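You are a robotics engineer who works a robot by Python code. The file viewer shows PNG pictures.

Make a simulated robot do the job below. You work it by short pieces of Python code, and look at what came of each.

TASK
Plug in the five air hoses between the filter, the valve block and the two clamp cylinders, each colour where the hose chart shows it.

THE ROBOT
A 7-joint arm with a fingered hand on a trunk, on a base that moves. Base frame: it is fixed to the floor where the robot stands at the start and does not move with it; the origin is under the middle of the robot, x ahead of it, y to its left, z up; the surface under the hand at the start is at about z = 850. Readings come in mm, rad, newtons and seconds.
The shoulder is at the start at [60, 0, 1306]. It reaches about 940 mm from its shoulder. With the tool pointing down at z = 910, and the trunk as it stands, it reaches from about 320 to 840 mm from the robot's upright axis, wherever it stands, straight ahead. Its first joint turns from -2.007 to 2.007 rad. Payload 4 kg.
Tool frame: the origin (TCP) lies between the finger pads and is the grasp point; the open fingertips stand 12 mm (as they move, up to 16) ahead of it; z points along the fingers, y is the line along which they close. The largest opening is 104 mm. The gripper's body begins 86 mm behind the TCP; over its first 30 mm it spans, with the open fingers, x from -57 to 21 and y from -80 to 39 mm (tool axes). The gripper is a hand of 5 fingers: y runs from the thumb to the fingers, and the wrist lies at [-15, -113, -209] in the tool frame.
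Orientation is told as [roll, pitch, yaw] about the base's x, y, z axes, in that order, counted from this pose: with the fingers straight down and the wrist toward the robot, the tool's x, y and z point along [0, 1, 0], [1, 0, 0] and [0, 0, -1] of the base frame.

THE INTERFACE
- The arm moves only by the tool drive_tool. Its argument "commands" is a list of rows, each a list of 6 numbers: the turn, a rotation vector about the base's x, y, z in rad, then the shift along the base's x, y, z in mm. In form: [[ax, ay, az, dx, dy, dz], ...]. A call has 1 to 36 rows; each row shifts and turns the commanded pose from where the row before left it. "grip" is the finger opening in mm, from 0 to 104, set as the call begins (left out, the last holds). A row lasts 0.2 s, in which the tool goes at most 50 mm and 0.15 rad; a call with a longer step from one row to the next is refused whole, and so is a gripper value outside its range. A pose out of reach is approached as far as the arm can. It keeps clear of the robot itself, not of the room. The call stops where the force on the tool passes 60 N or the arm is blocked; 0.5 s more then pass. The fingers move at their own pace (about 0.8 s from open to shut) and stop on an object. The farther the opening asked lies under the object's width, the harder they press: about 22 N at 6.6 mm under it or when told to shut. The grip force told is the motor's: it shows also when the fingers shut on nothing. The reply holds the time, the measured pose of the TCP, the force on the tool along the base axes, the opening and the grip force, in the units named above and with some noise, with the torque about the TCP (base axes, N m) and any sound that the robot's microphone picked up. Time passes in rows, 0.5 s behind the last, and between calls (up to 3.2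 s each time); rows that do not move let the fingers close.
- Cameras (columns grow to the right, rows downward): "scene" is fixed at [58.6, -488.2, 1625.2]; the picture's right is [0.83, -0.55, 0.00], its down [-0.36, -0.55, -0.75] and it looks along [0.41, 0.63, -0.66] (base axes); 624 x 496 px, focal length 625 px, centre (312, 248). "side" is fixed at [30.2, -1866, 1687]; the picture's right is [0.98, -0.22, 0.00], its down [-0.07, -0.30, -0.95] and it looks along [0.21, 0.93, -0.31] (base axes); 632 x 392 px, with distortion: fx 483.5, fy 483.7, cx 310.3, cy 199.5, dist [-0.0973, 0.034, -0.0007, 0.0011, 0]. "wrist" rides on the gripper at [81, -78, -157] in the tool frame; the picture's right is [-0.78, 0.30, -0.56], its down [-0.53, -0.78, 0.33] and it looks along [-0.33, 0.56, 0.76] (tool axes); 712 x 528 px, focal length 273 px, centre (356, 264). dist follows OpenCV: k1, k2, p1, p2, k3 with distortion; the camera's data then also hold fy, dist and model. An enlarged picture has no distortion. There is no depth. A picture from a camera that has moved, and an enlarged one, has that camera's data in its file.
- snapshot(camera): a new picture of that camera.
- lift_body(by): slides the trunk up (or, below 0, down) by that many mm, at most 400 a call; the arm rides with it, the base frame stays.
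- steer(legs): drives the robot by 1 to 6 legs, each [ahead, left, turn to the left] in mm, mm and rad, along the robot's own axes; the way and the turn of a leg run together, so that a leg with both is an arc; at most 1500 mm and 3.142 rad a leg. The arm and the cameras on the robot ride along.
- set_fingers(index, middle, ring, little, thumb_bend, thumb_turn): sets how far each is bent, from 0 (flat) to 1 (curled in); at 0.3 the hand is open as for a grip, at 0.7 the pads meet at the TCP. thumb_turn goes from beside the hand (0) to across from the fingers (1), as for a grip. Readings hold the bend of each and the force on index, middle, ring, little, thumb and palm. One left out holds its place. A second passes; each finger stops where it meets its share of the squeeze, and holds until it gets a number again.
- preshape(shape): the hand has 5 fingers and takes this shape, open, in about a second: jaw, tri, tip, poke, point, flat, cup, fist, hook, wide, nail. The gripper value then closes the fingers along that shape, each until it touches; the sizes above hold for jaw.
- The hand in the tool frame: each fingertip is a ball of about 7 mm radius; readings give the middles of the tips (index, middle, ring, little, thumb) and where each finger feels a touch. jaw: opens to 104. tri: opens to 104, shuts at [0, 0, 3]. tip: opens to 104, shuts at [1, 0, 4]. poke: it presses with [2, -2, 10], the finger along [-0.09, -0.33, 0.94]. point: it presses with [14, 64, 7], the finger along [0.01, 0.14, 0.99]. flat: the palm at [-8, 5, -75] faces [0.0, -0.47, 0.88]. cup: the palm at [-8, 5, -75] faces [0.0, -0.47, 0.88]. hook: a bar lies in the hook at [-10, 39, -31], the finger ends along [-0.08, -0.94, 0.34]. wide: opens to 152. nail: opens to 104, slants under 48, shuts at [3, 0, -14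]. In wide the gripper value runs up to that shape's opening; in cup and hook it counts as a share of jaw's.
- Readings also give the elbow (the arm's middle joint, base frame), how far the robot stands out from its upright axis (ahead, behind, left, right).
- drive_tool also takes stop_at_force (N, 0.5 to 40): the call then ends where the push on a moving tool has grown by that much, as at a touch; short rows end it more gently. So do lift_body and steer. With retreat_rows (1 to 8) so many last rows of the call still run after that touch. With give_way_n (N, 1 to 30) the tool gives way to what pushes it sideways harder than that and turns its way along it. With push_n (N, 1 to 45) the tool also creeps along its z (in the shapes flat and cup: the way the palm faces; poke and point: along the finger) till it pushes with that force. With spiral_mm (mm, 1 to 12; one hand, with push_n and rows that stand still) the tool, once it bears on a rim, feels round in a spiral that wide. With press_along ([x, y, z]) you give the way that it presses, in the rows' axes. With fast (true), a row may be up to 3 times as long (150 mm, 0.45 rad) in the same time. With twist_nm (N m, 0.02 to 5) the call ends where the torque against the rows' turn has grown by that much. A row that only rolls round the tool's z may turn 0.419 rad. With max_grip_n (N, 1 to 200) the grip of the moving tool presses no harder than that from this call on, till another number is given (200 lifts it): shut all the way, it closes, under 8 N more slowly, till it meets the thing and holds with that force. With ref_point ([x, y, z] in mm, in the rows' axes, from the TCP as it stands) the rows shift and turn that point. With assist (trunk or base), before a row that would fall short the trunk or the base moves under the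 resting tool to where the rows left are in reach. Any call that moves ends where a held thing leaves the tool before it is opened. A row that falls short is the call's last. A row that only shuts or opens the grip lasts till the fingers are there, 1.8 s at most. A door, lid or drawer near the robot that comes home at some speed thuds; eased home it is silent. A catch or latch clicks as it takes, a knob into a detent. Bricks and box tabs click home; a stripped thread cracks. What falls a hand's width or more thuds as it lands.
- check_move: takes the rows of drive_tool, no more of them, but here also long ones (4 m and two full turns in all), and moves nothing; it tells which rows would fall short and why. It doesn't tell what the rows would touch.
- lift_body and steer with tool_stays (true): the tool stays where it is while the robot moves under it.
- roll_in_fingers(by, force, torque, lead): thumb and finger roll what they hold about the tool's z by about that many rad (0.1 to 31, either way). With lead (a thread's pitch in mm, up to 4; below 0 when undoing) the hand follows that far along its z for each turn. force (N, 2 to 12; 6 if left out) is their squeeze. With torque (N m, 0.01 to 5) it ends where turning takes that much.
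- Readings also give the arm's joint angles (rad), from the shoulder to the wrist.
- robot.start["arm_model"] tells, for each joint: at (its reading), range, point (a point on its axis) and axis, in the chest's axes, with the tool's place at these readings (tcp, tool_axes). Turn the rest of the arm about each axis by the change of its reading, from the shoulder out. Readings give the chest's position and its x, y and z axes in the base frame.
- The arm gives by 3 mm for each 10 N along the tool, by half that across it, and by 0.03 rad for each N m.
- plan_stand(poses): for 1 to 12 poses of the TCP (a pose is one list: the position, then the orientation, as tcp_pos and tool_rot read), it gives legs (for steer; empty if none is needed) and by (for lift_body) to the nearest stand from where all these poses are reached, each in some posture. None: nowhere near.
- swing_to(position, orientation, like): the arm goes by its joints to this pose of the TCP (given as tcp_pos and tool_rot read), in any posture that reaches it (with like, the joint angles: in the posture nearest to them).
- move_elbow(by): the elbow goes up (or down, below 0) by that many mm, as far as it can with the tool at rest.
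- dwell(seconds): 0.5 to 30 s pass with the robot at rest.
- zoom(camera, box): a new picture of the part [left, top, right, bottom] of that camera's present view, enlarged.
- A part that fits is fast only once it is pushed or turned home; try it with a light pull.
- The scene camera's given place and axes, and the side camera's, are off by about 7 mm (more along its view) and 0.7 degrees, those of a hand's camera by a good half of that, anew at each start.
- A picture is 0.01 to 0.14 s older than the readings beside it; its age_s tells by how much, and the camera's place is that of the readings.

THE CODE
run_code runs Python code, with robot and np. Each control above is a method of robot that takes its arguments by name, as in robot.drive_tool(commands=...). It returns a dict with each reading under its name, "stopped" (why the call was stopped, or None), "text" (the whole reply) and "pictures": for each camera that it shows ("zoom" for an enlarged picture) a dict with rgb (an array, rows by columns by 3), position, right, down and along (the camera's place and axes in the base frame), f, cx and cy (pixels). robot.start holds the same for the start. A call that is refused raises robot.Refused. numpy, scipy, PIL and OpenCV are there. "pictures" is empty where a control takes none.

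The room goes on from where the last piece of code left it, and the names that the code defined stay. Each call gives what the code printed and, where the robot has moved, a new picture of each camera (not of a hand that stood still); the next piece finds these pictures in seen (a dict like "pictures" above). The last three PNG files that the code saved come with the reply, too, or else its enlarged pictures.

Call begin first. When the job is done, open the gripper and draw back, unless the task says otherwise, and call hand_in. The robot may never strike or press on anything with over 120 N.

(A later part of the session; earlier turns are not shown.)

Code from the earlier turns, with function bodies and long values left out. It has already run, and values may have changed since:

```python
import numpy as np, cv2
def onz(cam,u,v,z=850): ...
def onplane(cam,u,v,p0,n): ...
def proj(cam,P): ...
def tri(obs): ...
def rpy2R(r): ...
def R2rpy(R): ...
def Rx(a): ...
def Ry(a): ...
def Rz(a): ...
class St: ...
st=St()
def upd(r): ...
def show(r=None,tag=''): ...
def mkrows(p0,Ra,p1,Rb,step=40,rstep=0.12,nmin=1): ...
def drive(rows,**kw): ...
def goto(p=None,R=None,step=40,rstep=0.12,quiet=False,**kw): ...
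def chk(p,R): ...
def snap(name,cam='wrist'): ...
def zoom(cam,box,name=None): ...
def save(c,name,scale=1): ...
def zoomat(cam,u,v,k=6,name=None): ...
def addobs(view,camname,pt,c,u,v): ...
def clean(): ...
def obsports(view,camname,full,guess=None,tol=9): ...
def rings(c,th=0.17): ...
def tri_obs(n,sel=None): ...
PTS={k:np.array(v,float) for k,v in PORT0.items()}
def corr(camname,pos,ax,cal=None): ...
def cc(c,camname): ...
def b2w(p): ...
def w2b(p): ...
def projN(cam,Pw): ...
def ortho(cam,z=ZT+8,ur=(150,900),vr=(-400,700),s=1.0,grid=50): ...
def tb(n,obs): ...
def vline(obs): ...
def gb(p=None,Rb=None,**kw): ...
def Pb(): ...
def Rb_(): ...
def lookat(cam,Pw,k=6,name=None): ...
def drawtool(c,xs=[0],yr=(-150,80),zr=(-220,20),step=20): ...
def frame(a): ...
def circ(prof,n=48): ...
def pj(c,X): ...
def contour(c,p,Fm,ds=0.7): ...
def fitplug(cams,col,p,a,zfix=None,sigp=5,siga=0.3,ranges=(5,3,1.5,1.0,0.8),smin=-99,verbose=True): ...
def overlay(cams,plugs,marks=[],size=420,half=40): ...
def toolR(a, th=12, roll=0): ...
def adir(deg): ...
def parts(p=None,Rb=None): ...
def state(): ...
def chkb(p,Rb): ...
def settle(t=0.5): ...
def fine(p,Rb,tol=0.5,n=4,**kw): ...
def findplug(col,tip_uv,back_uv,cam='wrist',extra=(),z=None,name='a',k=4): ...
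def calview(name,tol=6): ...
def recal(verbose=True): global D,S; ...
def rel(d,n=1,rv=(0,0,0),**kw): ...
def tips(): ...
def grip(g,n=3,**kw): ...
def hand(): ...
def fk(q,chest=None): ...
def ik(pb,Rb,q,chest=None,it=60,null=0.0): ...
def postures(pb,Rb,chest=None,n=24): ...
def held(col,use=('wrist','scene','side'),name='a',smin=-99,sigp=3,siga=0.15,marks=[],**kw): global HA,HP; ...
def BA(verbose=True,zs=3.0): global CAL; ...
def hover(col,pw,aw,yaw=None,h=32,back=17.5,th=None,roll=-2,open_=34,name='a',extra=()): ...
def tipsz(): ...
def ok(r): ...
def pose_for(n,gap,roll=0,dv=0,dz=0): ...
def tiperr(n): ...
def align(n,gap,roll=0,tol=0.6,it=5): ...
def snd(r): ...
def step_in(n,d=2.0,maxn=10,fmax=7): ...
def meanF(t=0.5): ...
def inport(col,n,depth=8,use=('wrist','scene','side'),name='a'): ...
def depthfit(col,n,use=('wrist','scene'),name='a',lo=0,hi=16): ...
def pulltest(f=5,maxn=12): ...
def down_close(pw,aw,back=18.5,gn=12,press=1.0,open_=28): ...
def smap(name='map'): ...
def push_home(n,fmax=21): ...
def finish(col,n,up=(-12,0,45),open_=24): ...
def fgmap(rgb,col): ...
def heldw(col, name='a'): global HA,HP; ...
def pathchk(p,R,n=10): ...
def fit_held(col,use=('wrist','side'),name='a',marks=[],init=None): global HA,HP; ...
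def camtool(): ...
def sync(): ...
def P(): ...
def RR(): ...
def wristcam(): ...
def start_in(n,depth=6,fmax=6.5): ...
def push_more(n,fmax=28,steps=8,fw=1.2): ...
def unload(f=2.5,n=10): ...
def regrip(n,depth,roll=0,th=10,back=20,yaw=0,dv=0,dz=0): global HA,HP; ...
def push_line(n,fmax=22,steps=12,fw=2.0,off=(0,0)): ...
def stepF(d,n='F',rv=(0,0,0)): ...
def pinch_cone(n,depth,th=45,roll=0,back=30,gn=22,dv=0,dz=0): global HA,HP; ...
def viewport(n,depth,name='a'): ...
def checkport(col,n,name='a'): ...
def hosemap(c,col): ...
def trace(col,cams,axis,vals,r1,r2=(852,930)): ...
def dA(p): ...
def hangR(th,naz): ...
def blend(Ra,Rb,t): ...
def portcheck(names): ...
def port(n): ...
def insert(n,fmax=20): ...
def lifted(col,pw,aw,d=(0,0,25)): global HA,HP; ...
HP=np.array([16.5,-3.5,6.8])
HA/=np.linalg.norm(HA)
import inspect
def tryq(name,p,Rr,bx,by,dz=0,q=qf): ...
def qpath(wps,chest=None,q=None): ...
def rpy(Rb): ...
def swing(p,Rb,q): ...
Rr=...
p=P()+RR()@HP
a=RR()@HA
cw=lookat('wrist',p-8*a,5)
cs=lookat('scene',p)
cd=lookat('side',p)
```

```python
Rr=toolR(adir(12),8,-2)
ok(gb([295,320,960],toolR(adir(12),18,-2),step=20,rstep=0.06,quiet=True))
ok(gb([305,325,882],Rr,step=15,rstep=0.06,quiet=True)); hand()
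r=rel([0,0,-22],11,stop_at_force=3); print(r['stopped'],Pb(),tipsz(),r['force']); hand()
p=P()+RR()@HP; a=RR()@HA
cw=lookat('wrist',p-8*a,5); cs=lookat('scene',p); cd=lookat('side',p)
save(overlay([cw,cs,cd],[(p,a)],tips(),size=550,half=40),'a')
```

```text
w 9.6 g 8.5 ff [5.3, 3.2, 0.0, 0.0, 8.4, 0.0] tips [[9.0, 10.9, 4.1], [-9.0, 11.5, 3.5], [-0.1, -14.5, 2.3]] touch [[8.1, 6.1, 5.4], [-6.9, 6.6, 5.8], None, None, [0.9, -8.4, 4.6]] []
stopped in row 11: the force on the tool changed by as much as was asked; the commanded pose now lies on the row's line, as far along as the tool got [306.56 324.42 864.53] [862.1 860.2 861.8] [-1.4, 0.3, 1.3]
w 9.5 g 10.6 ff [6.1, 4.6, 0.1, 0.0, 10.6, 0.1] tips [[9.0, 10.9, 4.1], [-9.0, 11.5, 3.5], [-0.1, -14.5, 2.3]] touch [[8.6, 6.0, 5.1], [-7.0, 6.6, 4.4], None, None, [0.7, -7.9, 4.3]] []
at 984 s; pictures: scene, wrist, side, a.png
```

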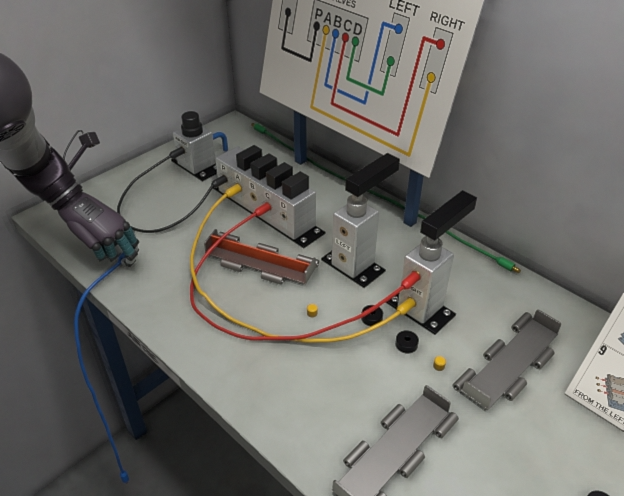

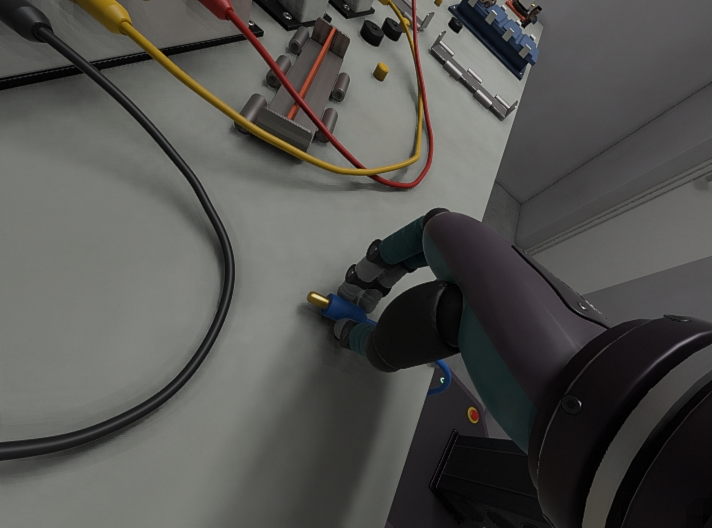

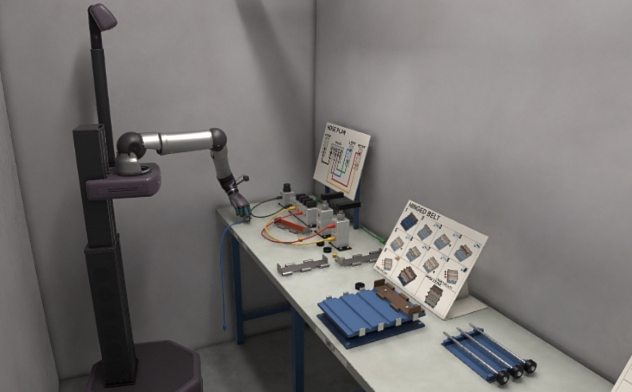

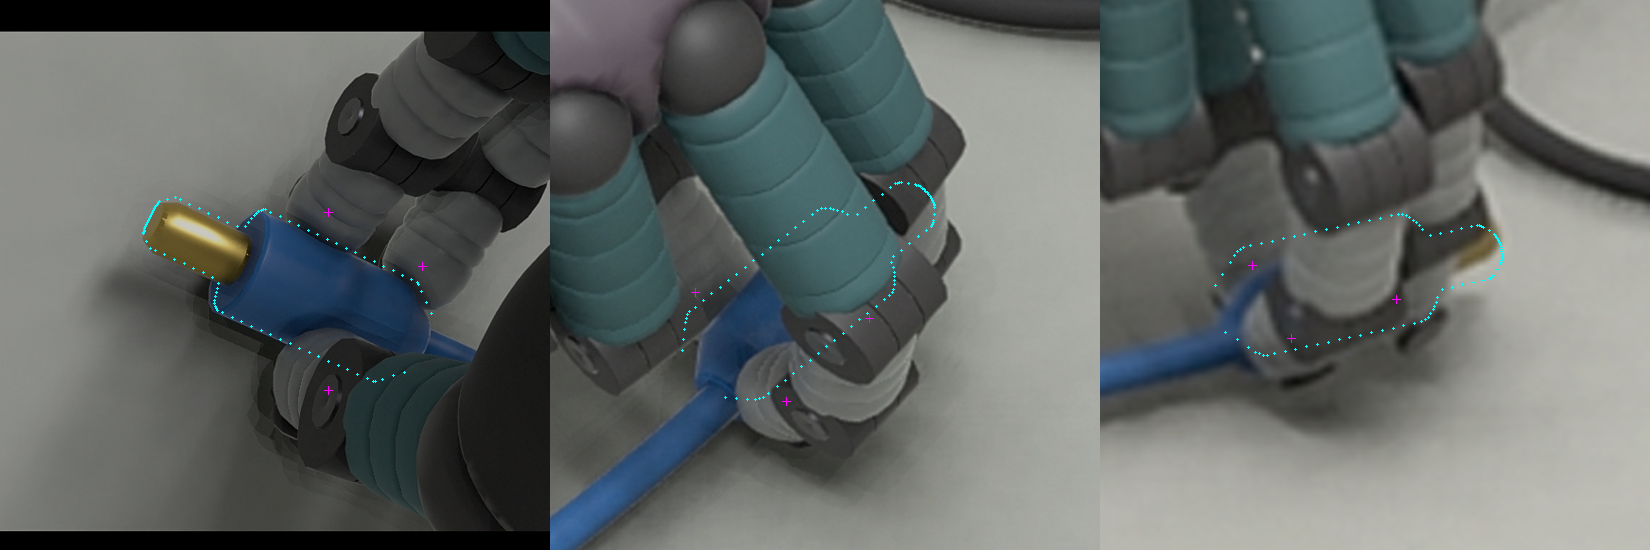

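```python
for i in range(7):
    rel([0,0,-1.0]); F=meanF(); print(Pb(),tipsz(),F.round(1),st.r['finger forces'],st.r['grip_force'])
    if F[2]>7: break
hand()
p=P()+RR()@HP; a=RR()@HA
cw=lookat('wrist',p-8*a,5); cs=lookat('scene',p); cd=lookat('side',p)
save(overlay([cw,cs,cd],[(p,a)],tips(),size=550,half=40),'a')
```

```text
[305.39 324.5  863.9 ] [861.5 859.5 860.4] [0.5 0.3 2.3] [6.3, 4.5, 0.0, 0.1, 10.4, 0.0] 11.6
[305.34 324.89 863.67] [860.6 859.3 860.1] [ 0.6 -0.4  4.6] [7.3, 5.5, 0.0, 0.0, 11.6, 0.0] 12.5
[305.25 324.76 863.41] [860.3 859.  859.8] [ 1.6 -0.   6.3] [7.6, 5.6, 0.1, 0.0, 12.3, 0.1] 11.7
[306.49 324.94 862.98] [860.2 858.6 859.4] [ 1.4 -0.3  9. ] [7.6, 6.5, 0.1, 0.1, 13.1, 0.0] 12.2
w 8.5 g 12.2 ff [7.6, 6.5, 0.1, 0.1, 13.1, 0.0] tips [[9.5, 11.8, 4.6], [-9.0, 11.5, 3.5], [0.6, -12.2, 3.3]] touch [[9.3, 6.6, 5.2], [-6.9, 6.9, 4.3], None, None, [0.9, -8.1, 3.5]] []
at 988 s; pictures: scene, wrist, side, a.png
```

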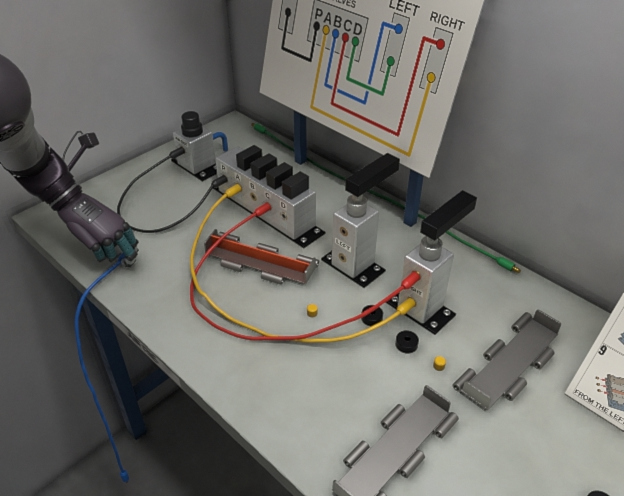

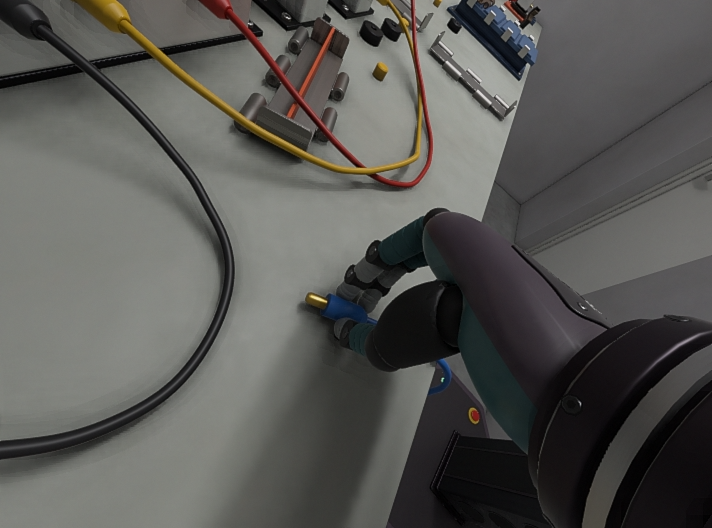

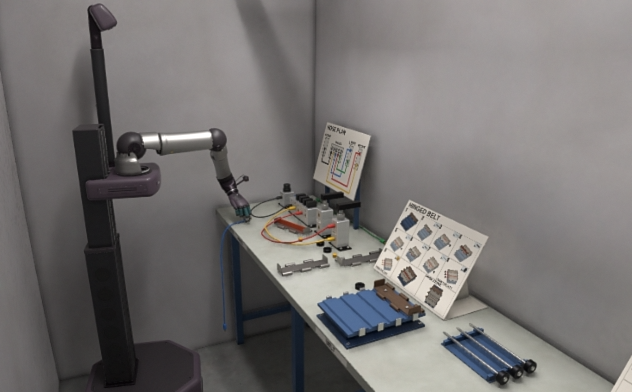

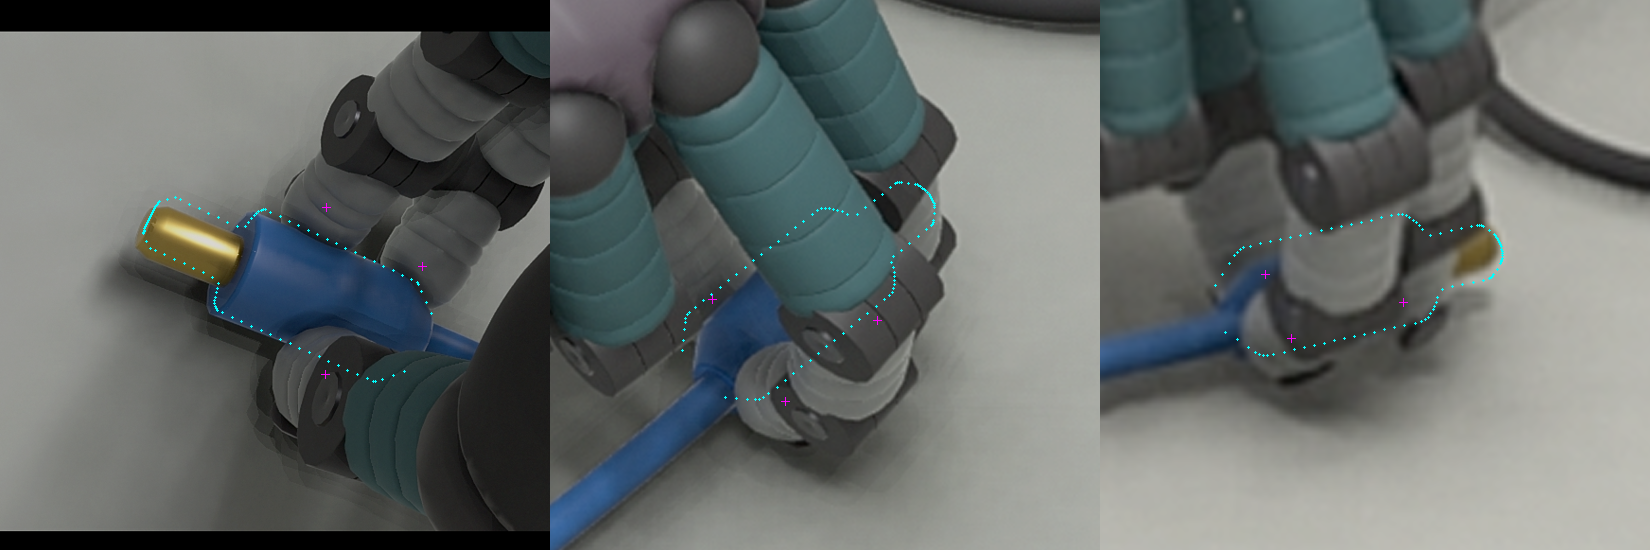

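```python
ok(rel([8,0,12],3)); ok(rel([15,-15,55],5)); hand()
d=b2w([130,0,0]); r=upd(robot.steer(legs=[[float(d[0]),float(d[1]),0]])); print(r['stopped'],r['robot x, y, heading']); state()
ok(gb([455,255,940],toolR(adir(0),8,0),step=12,quiet=True)); hand()
d=b2w([190,0,0]); r=upd(robot.steer(legs=[[float(d[0]),float(d[1]),0]],tool_stays=True)); print(r['stopped'],r['robot x, y, heading']); settle(); state(); hand()
portcheck(['B','D'])
fit_held('blue',use=('wrist','side'))
```

```text
w 9.6 g 8.2 ff [5.7, 2.6, 0.0, 0.1, 8.0, 0.1] tips [[8.9, 10.1, 4.1], [-8.8, 11.7, 3.8], [1.8, -14.4, 2.8]] touch [[7.6, 6.4, 5.1], [-7.1, 6.9, 5.0], None, None, [1.3, -8.1, 3.4]] []
None [-166.3, 131.5, 0.003]
tcp b [464.2 308.9 926.9] q [-0.251, 1.466, 0.829, 1.257, 1.471, -1.442, -0.41] elbow [ 271.  162. 1342.] {'wrist': array([ 396.,  417., 1128.]), 'cam': array([ 503.,  403., 1091.])} F [-0.3 -0.1 -0.6] w 8.4 8.1
w 8.5 g 8.7 ff [5.6, 3.2, 0.0, 0.0, 8.6, 0.1] tips [[8.9, 10.1, 4.1], [-8.6, 11.9, 3.5], [1.0, -13.3, 2.7]] touch [[8.4, 5.6, 5.3], [-5.7, 6.9, 5.2], None, None, [0.3, -8.8, 3.7]] []
None [14.6, 171.0, 0.007]
tcp b [451.1 258.3 941.2] q [-0.101, 1.337, 0.859, 1.93, 1.555, -1.484, 0.218] elbow [ 450.  116. 1383.] {'wrist': array([ 408.,  372., 1146.]), 'cam': array([ 510.,  337., 1108.])} F [-0.4 -0.4 -0.4] w 8.6 8.9
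w 8.6 g 8.9 ff [5.3, 3.8, 0.1, 0.1, 8.2, 0.0] tips [[8.4, 11.0, 4.2], [-8.6, 11.9, 3.5], [-0.4, -13.6, 3.8]] touch [[8.0, 5.8, 5.1], [-6.8, 7.7, 4.6], None, None, [1.3, -7.6, 3.9]] []
B seen minus model [ 0.1 -0.3  0.2]
D seen minus model [ 0.2 -0.2  0.1]
blue in tool [19.13 -3.89  4.56] [ 0.99 -0.09  0.05] n [164, 48] pin [ 0.   -1.08  3.4 ] [-19.3  -1.1   0.3]
at 1000 s; pictures: scene, wrist, side, a.png
```

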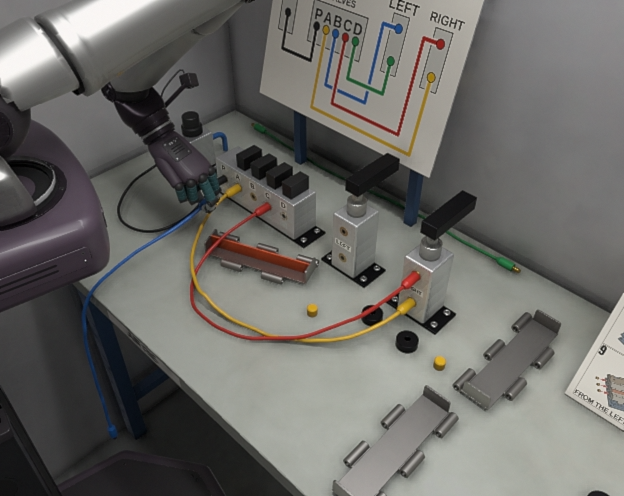

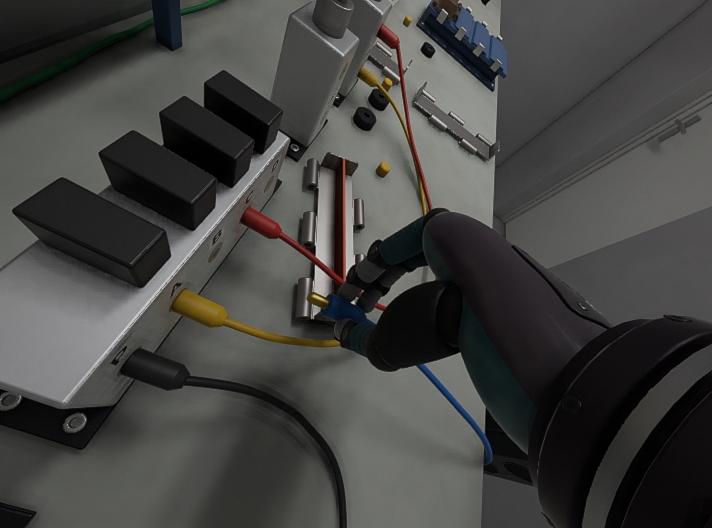

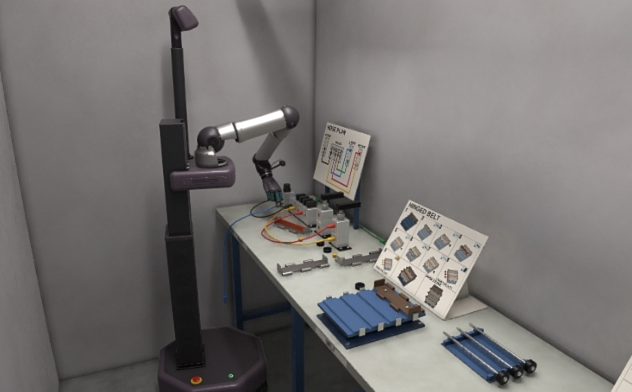

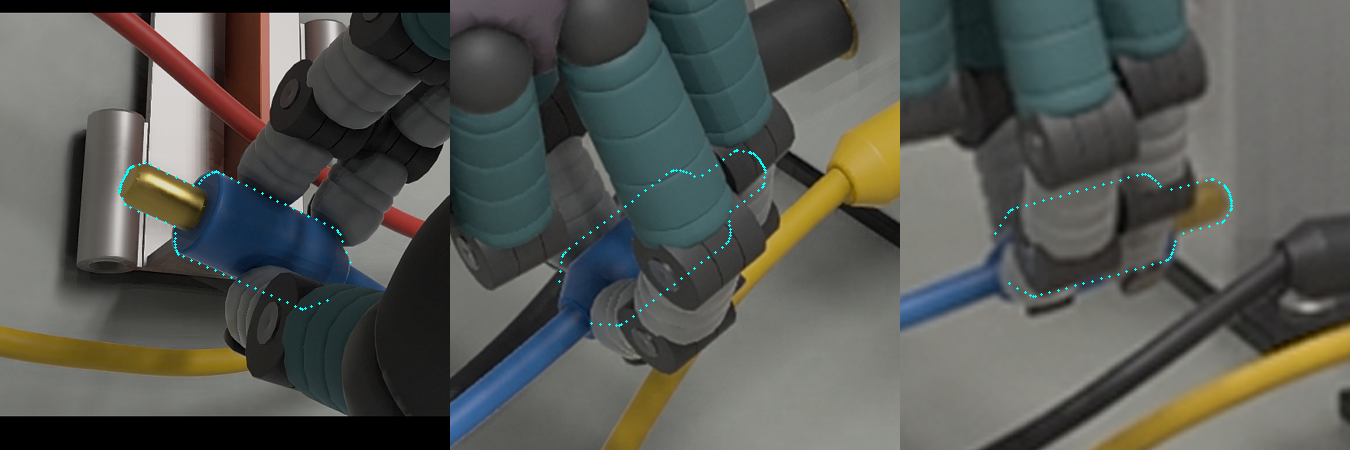

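```python
src=inspect.getsource(fit_held).replace("def fit_held(col,use=('wrist','side'),name='a',marks=[],init=None):","def fit_held2(col,use=('wrist','side'),name='a',marks=[],init=None,p0z=0.0,sp=0.15):").replace("[(R.T@F2[:,0])[2]/0.02-0.16/0.02]","[((R.T@F2[:,0])[2]-p0z)/sp]")
exec(src)
OFF=np.array([0,-0.3,0.3])
fit_held2('blue',name='')
p,Rr=pose_for('B',20,0,dz=25); print(Rr.round(2)); ok(gb(p,Rr,step=8,quiet=True,stop_at_force=5))
p,Rr=pose_for('B',20,0); ok(gb(p,Rr,step=5,quiet=True,stop_at_force=4)); settle(); hand()
fit_held2('blue',marks=[PTS['B']]); print(tiperr('B'))
```

```text
blue in tool [19.12 -3.79  4.73] [ 0.99 -0.11  0.01] n [165, 48] pin [ 0.   -1.08  3.4 ] [-19.3  -0.6   1.1]
[[ 0.99 -0.11  0.01]
 [-0.11 -0.99 -0.01]
 [ 0.01  0.01 -1.  ]]
w 9.3 g 8.1 ff [4.9, 3.2, 0.0, 0.0, 7.9, 0.1] tips [[9.2, 11.3, 3.8], [-8.5, 11.7, 3.0], [0.2, -14.5, 2.5]] touch [[8.1, 6.1, 4.9], [-7.8, 7.0, 5.0], None, None, [1.4, -8.6, 3.8]] []
blue in tool [19.54 -4.25  4.18] [ 0.99 -0.12  0.01] n [164, 48] pin [ 0.  -1.5  3.4] [-19.7  -0.4   0.7]
(array([-19.98,  -1.61,  -1.27]), array([0.7, 0.1]))
at 1005 s; pictures: scene, wrist, side, a.png
```

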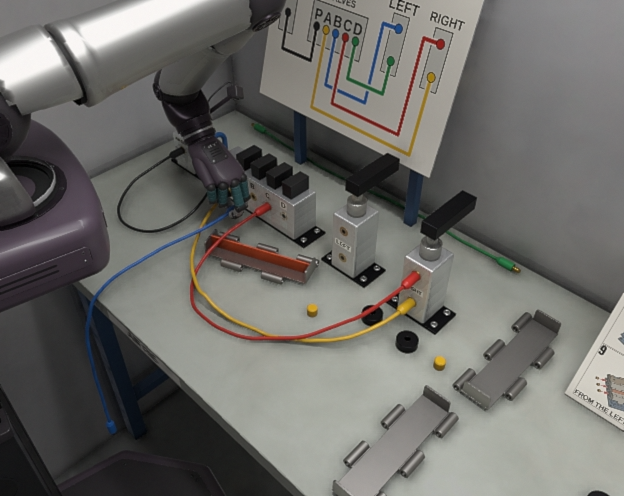

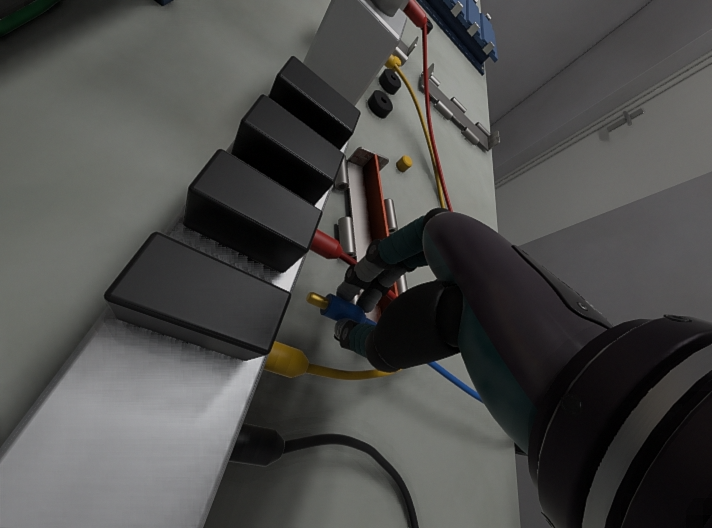

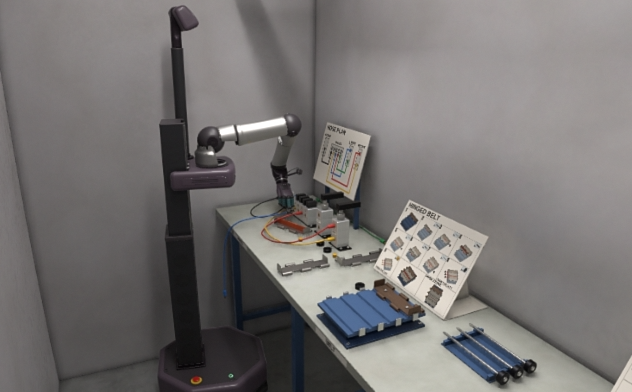

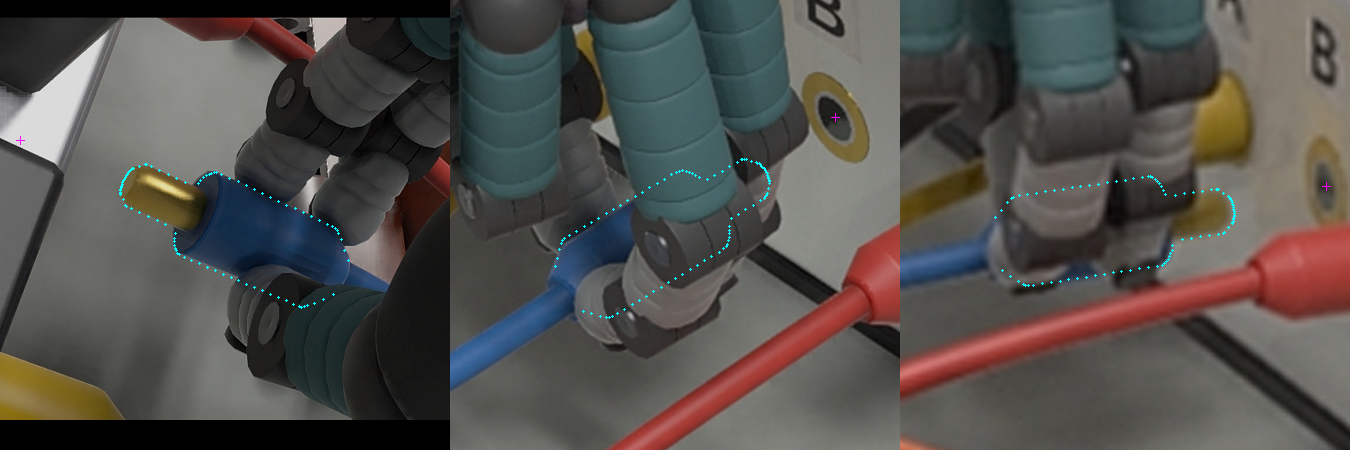

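```python
align('B',12,0); fit_held2('blue',name='',use=('wrist','side')); 
align('B',4,0,tol=0.8,it=3)
print(start_in('B',depth=7,fmax=6.5)); hand()
viewport('B',7)
```

```text
aligned (array([-9.95,  0.67, -0.04]), array([0.2, 0.1])) 4
blue in tool [18.12 -3.79  4.96] [ 1.   -0.09  0.03] n [146, 48] pin [ 0.  -1.1  3.4] [-18.3  -1.1   1. ]
aligned (array([-4.82,  0.12,  0.44]), array([-0.5,  0. ])) 2
 in [-1.93 -0.36  1.94] F [-0.8  0.1 -0.5]  
 in [-2.37 -0.18 -0.93] F [-0.2  0.3 -0.4]  
 in [-3.95 -0.24 -0.15] F [-0.3  0.4 -0.2]  
 in [-1.73 -0.56  0.75] F [-0.4 -0.5 -0.1]  
 in [-1.68 -0.46  0.75] F [-0.5 -0.2 -0.2]  
 in [-1.46 -0.98 -1.45] F [-0.6 -0.1 -0.7]  
 in [-0.15  1.67  0.89] F [-0.8  0.2 -0.3]  
 in [-1.21  1.17 -0.49] F [-1.2  0.2 -0.4]  
 in [ 0.1  -1.05 -0.22] F [-0.9  0.1 -0.1]  
 in [ 0.53 -0.19  0.22] F [-1.   0.2 -0.2]  
 in [ 2.17 -1.24 -0.83] F [-1.8  0.5  0.2]  
 in [ 4.62 -1.45 -0.52] F [-3.4 -0.3 -0.2]  
 in [ 4.38 -1.64  0.26] F [-5.2 -0.5  0.1]  
 in [ 4.74 -1.92 -0.23] F [-6.7 -1.  -0.2]  
True
w 9.0 g 12.3 ff [6.3, 6.0, 0.0, 0.1, 11.3, 0.0] tips [[9.3, 10.3, 4.0], [-8.7, 11.0, 3.3], [-0.8, -13.5, 2.9]] touch [[8.1, 6.2, 5.0], [-6.8, 8.3, 4.9], None, None, [0.0, -8.0, 4.0]] []
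at 1026 s; pictures: scene, wrist, side, a.png
```

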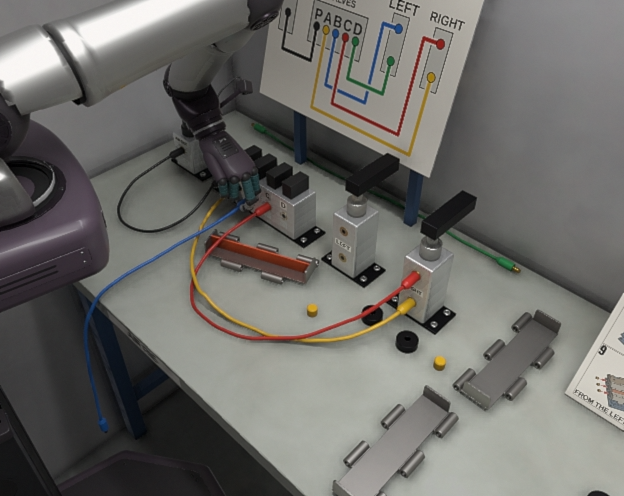

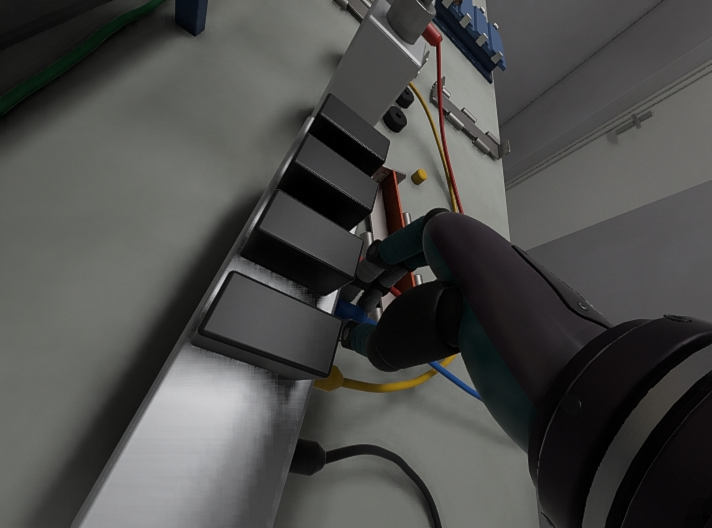

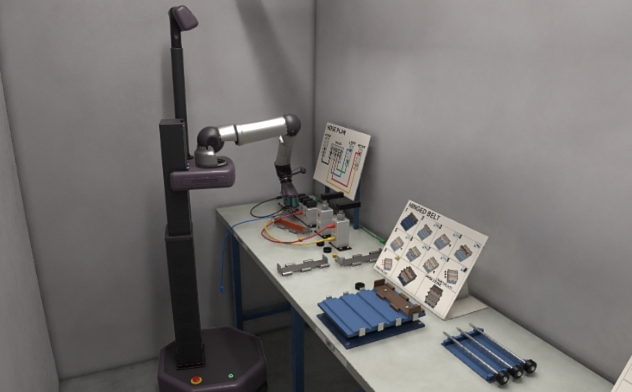

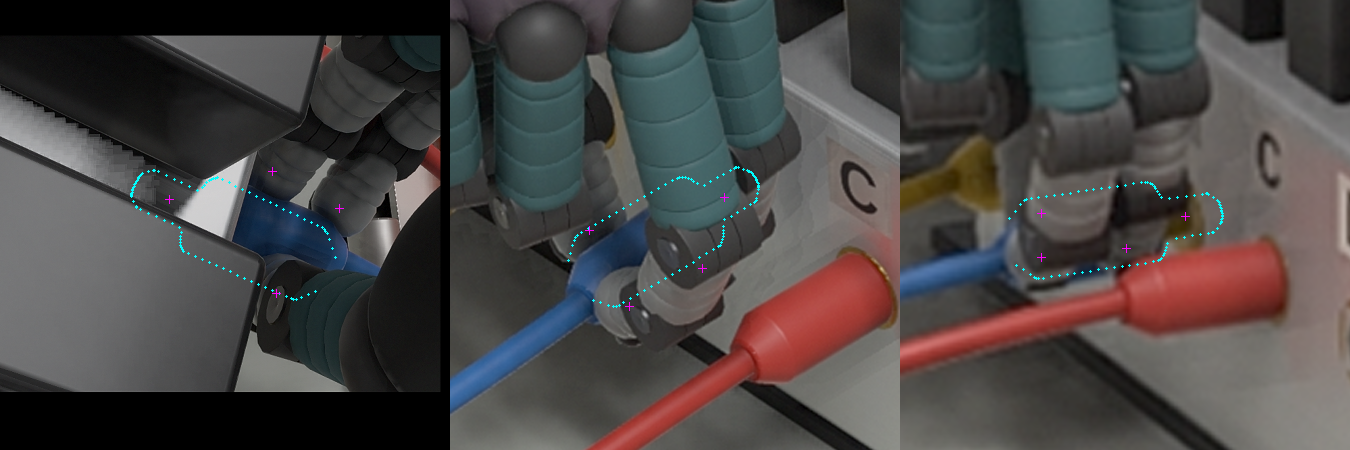

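```python
F,s=stepF([0,0.7,1.5],'B')
for i in range(6):
    F,s=stepF([1.5,0.1,0.3],'B')
    if s or -F[0]>11: break
hand(); viewport('B',8)
```

```text
d [0.  0.7 1.5] [ 6.74 -0.29  0.56] F [-5.3 -0.3 -0.6] T [0.01 0.03 0.  ] w 8.6 [6.1, 6.0, 10.9] tipx [9.3, -8.9, -0.2]  
 d [1.5 0.1 0.3] [ 7.61 -0.14  1.03] F [-6.7 -0.3 -0.8] T [0.   0.07 0.04] w 8.5 [5.4, 6.6, 10.8] tipx [9.3, -8.9, -0.2]  
 d [1.5 0.1 0.3] [ 8.41 -0.17  1.57] F [-8.2 -0.3 -0.9] T [-0.    0.07 -0.02] w 8.5 [5.5, 6.9, 10.4] tipx [9.3, -8.9, -0.2]  
 d [1.5 0.1 0.3] [10.1  -0.66  1.56] F [-10.1  -0.3  -0.7] T [-0.02  0.08 -0.03] w 8.2 [5.5, 7.4, 10.6] tipx [9.3, -9.4, 0.2]  
 d [1.5 0.1 0.3] [8.47 0.24 2.02] F [-13.4  -0.3  -0.1] T [-0.01  0.05 -0.03] w 7.3 [5.8, 8.1, 11.3] tipx [9.3, -8.7, 0.2]  
w 7.3 g 11.9 ff [5.8, 8.1, 0.0, 0.0, 11.3, 0.0] tips [[9.3, 10.3, 4.0], [-8.7, 11.8, 3.6], [0.2, -13.6, 3.2]] touch [[7.9, 5.9, 6.2], [-6.9, 8.0, 5.4], None, None, [0.2, -8.0, 5.0]] []
at 1030 s; pictures: scene, wrist, side, a.png
```

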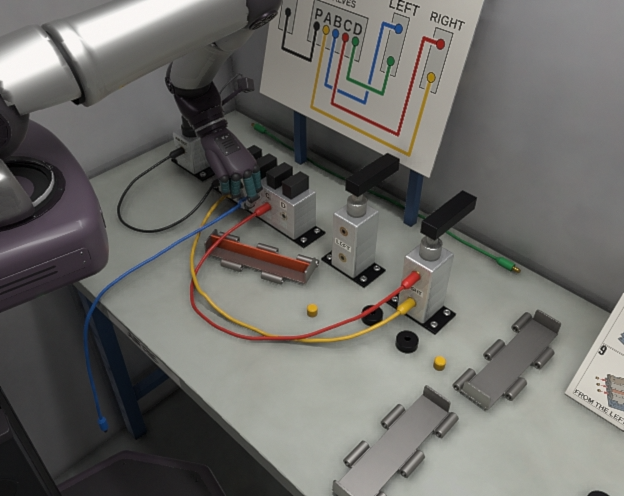

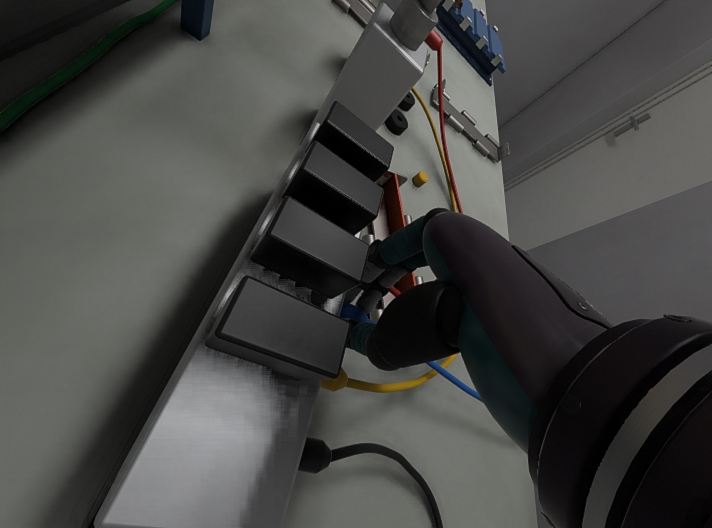

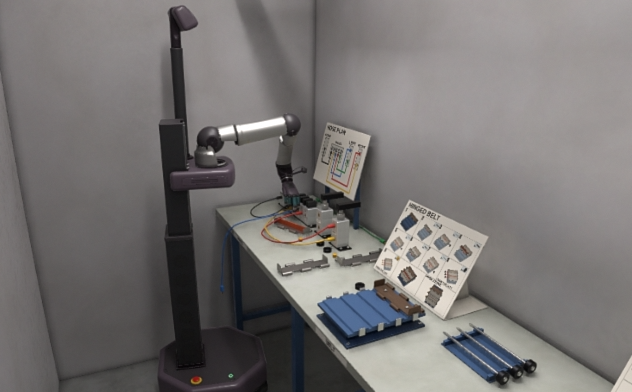

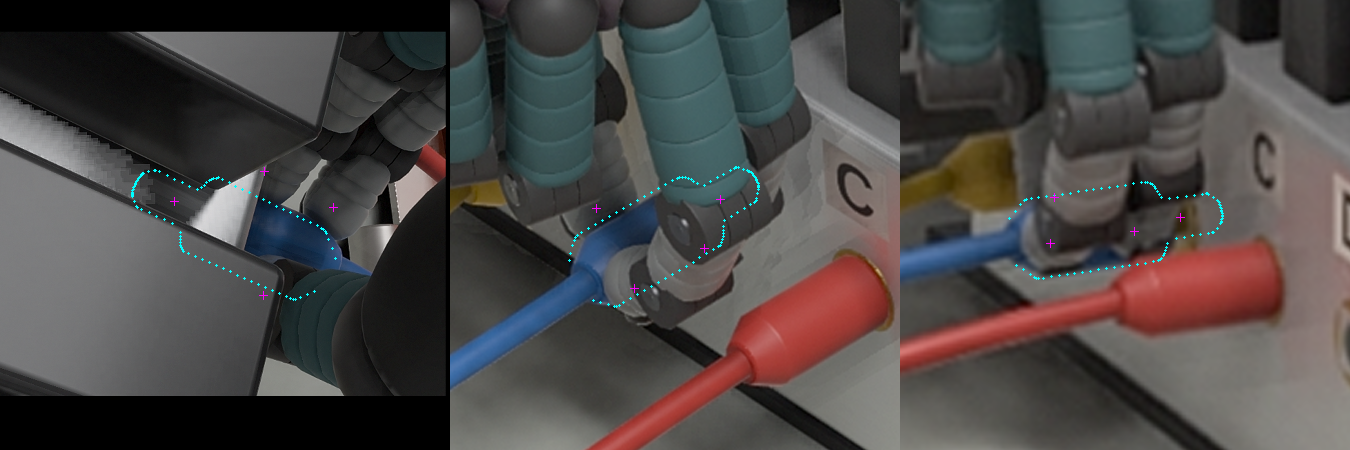

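```python
unload()
grip(24,3); settle(); print(meanF())
viewport('B',9)
```

```text
unloaded [-1.41  1.56 -0.86] [531.7  247.73 907.52]
[-0.44  0.02 -0.19]
at 1037 s; pictures: scene, wrist, side, a.png
```

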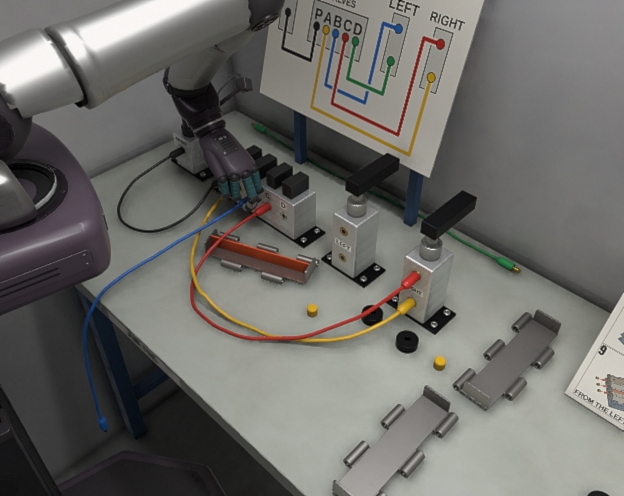

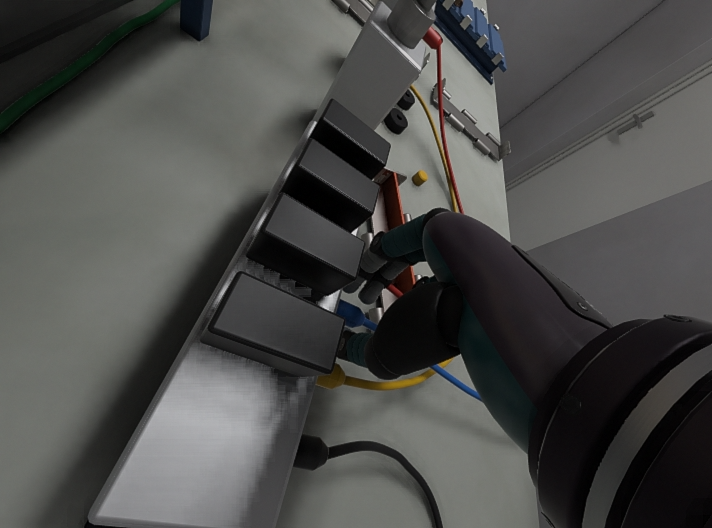

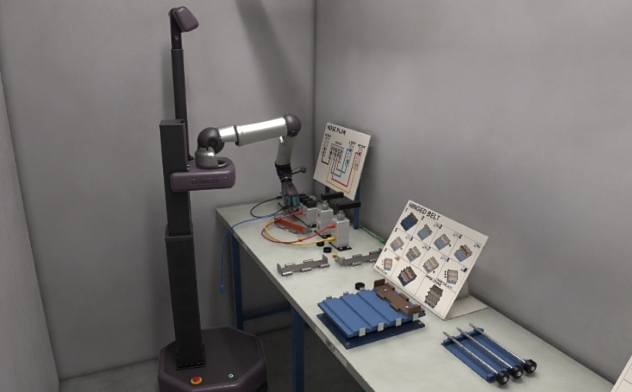

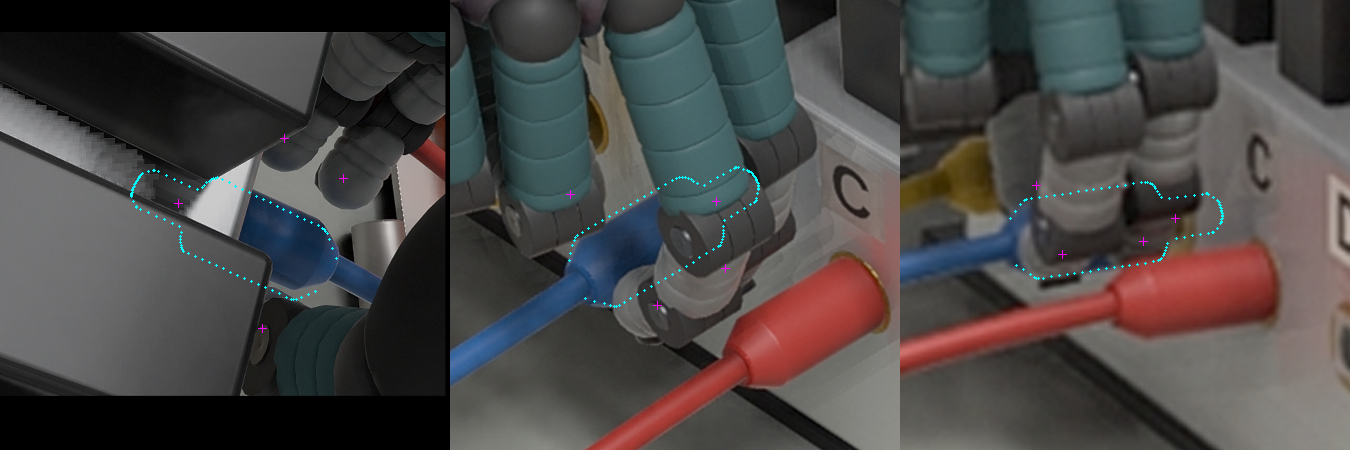

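```python
def regrip2(n,depth,roll=0,th=9,back=19,yaw=-7,dv=0,dz=-0.5):
    global HP,HA
    R=toolR(adir(yaw),th,roll); pinch=port(n)+[-(14-depth)-back,dv,dz]; p=pinch-R@np.array([0,-1.0,3.4])
    ok(gb(p,R,step=3,rstep=0.04,quiet=True,stop_at_force=4))
    for i in range(4):
        settle(); e=p-Pb()
        if np.linalg.norm(e)<0.8: break
        rel(e*0.7)
    print('regrip err',p-Pb(),[w2b(t).round(1) for t in tips()])
    grip(0,5,max_grip_n=22); hand(); print(meanF(),st.r['ft_torque'])
    HP=Rb_().T@(port(n)-[14-depth,0,0]-Pb()); HA=Rb_().T@np.array([1.,0,0])
regrip2('B',9)
res=push_line('B',fmax=25,fw=1.8); print(res); hand()
```

```text
regrip err [0.01 0.45 0.14] [array([538.7, 228.7, 901.7]), array([522.3, 230.6, 898.9]), array([533.6, 268.6, 901. ])]
w 7.1 g 21.9 ff [10.7, 8.7, 0.1, 0.1, 21.1, 0.0] tips [[9.1, 11.6, 3.5], [-9.0, 12.3, 4.4], [0.5, -13.4, 3.3]] touch [[8.9, 6.0, 3.4], [-7.3, 6.9, 2.5], None, None, [0.6, -8.7, 3.6]] []
[0.04 0.84 0.77] [0.01, -0.04, -0.02]
 push [ 9.02 -0.87 -0.57] F [-3.6  0.1  0.2] w 6.2 [11.1, 9.9, 21.1] tipx [9.0, -9.0, -1.1]  
 push [10.13 -0.24  0.96] F [-4.4  0.8 -0.1] w 7.2 [12.2, 11.4, 21.8] tipx [6.3, -9.0, -1.1]  
 push [10.77  1.12 -0.98] F [-9.  -0.9  1.8] w 6.9 [13.0, 13.0, 21.8] tipx [6.3, -9.0, -1.1]  
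 push [11.16  0.17  0.67] F [-11.9  -0.1   0.9] w 6.9 [12.1, 13.8, 22.3] tipx [6.3, -9.0, -2.0]  
 push [10.95  0.46 -0.83] F [-13.6  -0.9   1.2] w 7.0 [12.5, 14.4, 21.8] tipx [6.3, -9.0, -2.0]  
 push [11.27  0.1  -0.55] F [-16.5  -0.1   1.3] w 7.0 [11.7, 14.8, 22.3] tipx [6.3, -9.0, -2.9]  
 push [13.03 -0.51 -0.93] F [-18.7  -0.8   1.6] w 6.9 [11.8, 15.8, 21.5] tipx [6.1, -10.5, -3.9]  
 push [13.07  0.23  0.23] F [-21.8  -0.8   0.9] w 7.0 [11.5, 16.2, 21.3] tipx [6.1, -10.5, -3.9]  
 push [13.3  -0.84 -0.05] F [-23.   -1.8   0.5] w 7.0 [12.0, 16.8, 20.7] tipx [6.1, -10.5, -3.9]  
 push [13.49  0.13 -1.25] F [-25.1  -2.1   1.9] w 7.4 [12.4, 17.1, 21.0] tipx [6.1, -10.5, -5.1]  
False
w 7.4 g 22.0 ff [12.4, 17.1, 0.0, 0.0, 21.0, 0.1] tips [[6.1, 11.1, 4.1], [-10.5, 12.4, 3.2], [-5.1, -12.1, 3.7]] touch [[5.0, 6.1, 4.9], [-8.0, 9.9, 3.9], None, None, [-4.2, -8.1, 4.2]] []
at 1052 s; pictures: scene, wrist, side
```

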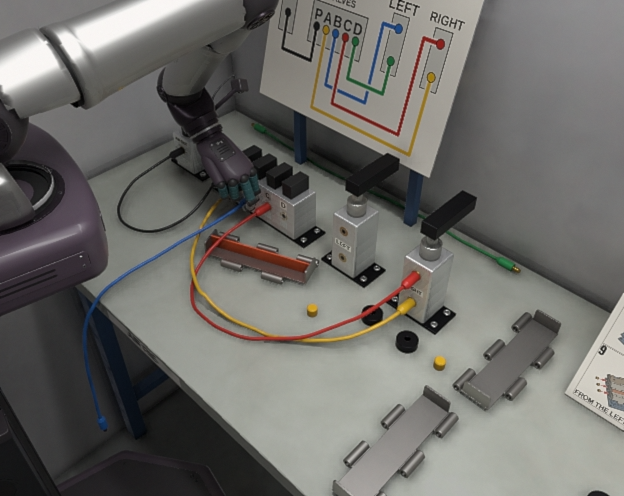

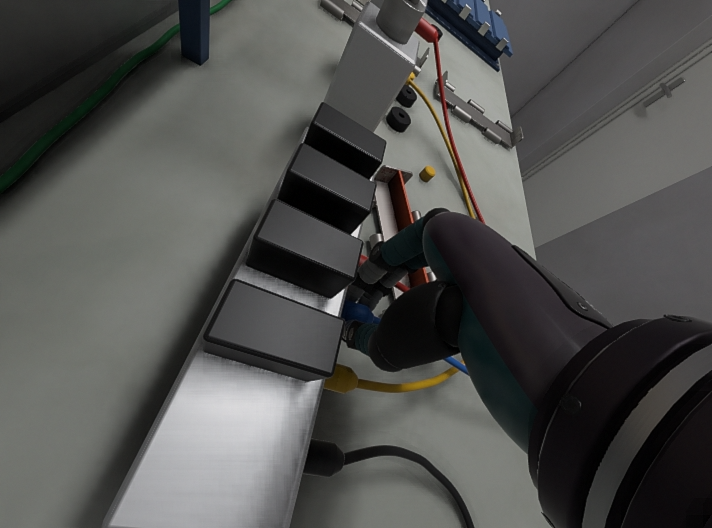

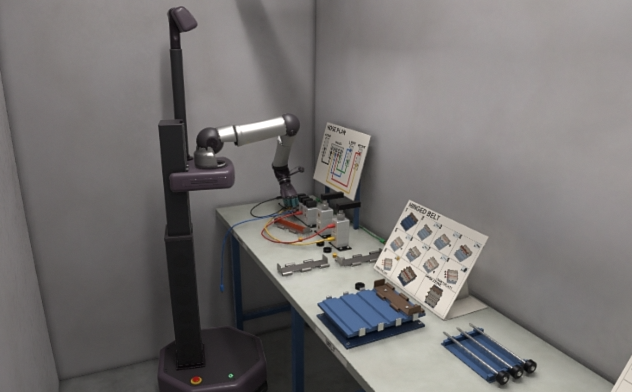

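```python
viewport('B',10,'b')
for i in range(4):
    F,s=stepF([1.4,0.0,0.1],'B')
    if s or -F[0]>30 or st.r['fingertips'][4][0]<-7.5: break
hand(); viewport('B',13.5 if s else 10)
```

```text
d [1.4 0.  0.1] [19.09 -1.26 -1.24] F [-18.5  -2.    2.7] T [-0.01  0.08 -0.14] w 7.4 [12.4, 11.5, 22.6] tipx [6.1, -8.9, -8.1]  
w 7.4 g 22.0 ff [12.4, 11.5, 0.0, 0.1, 22.6, 0.0] tips [[6.1, 11.1, 4.1], [-8.9, 14.2, 4.4], [-8.1, -11.7, 2.5]] touch [[5.2, 6.4, 5.1], [-10.3, 9.1, 3.6], None, None, [-6.9, -6.7, 2.7]] []
at 1054 s; pictures: scene, wrist, side, b.png, a.png
```

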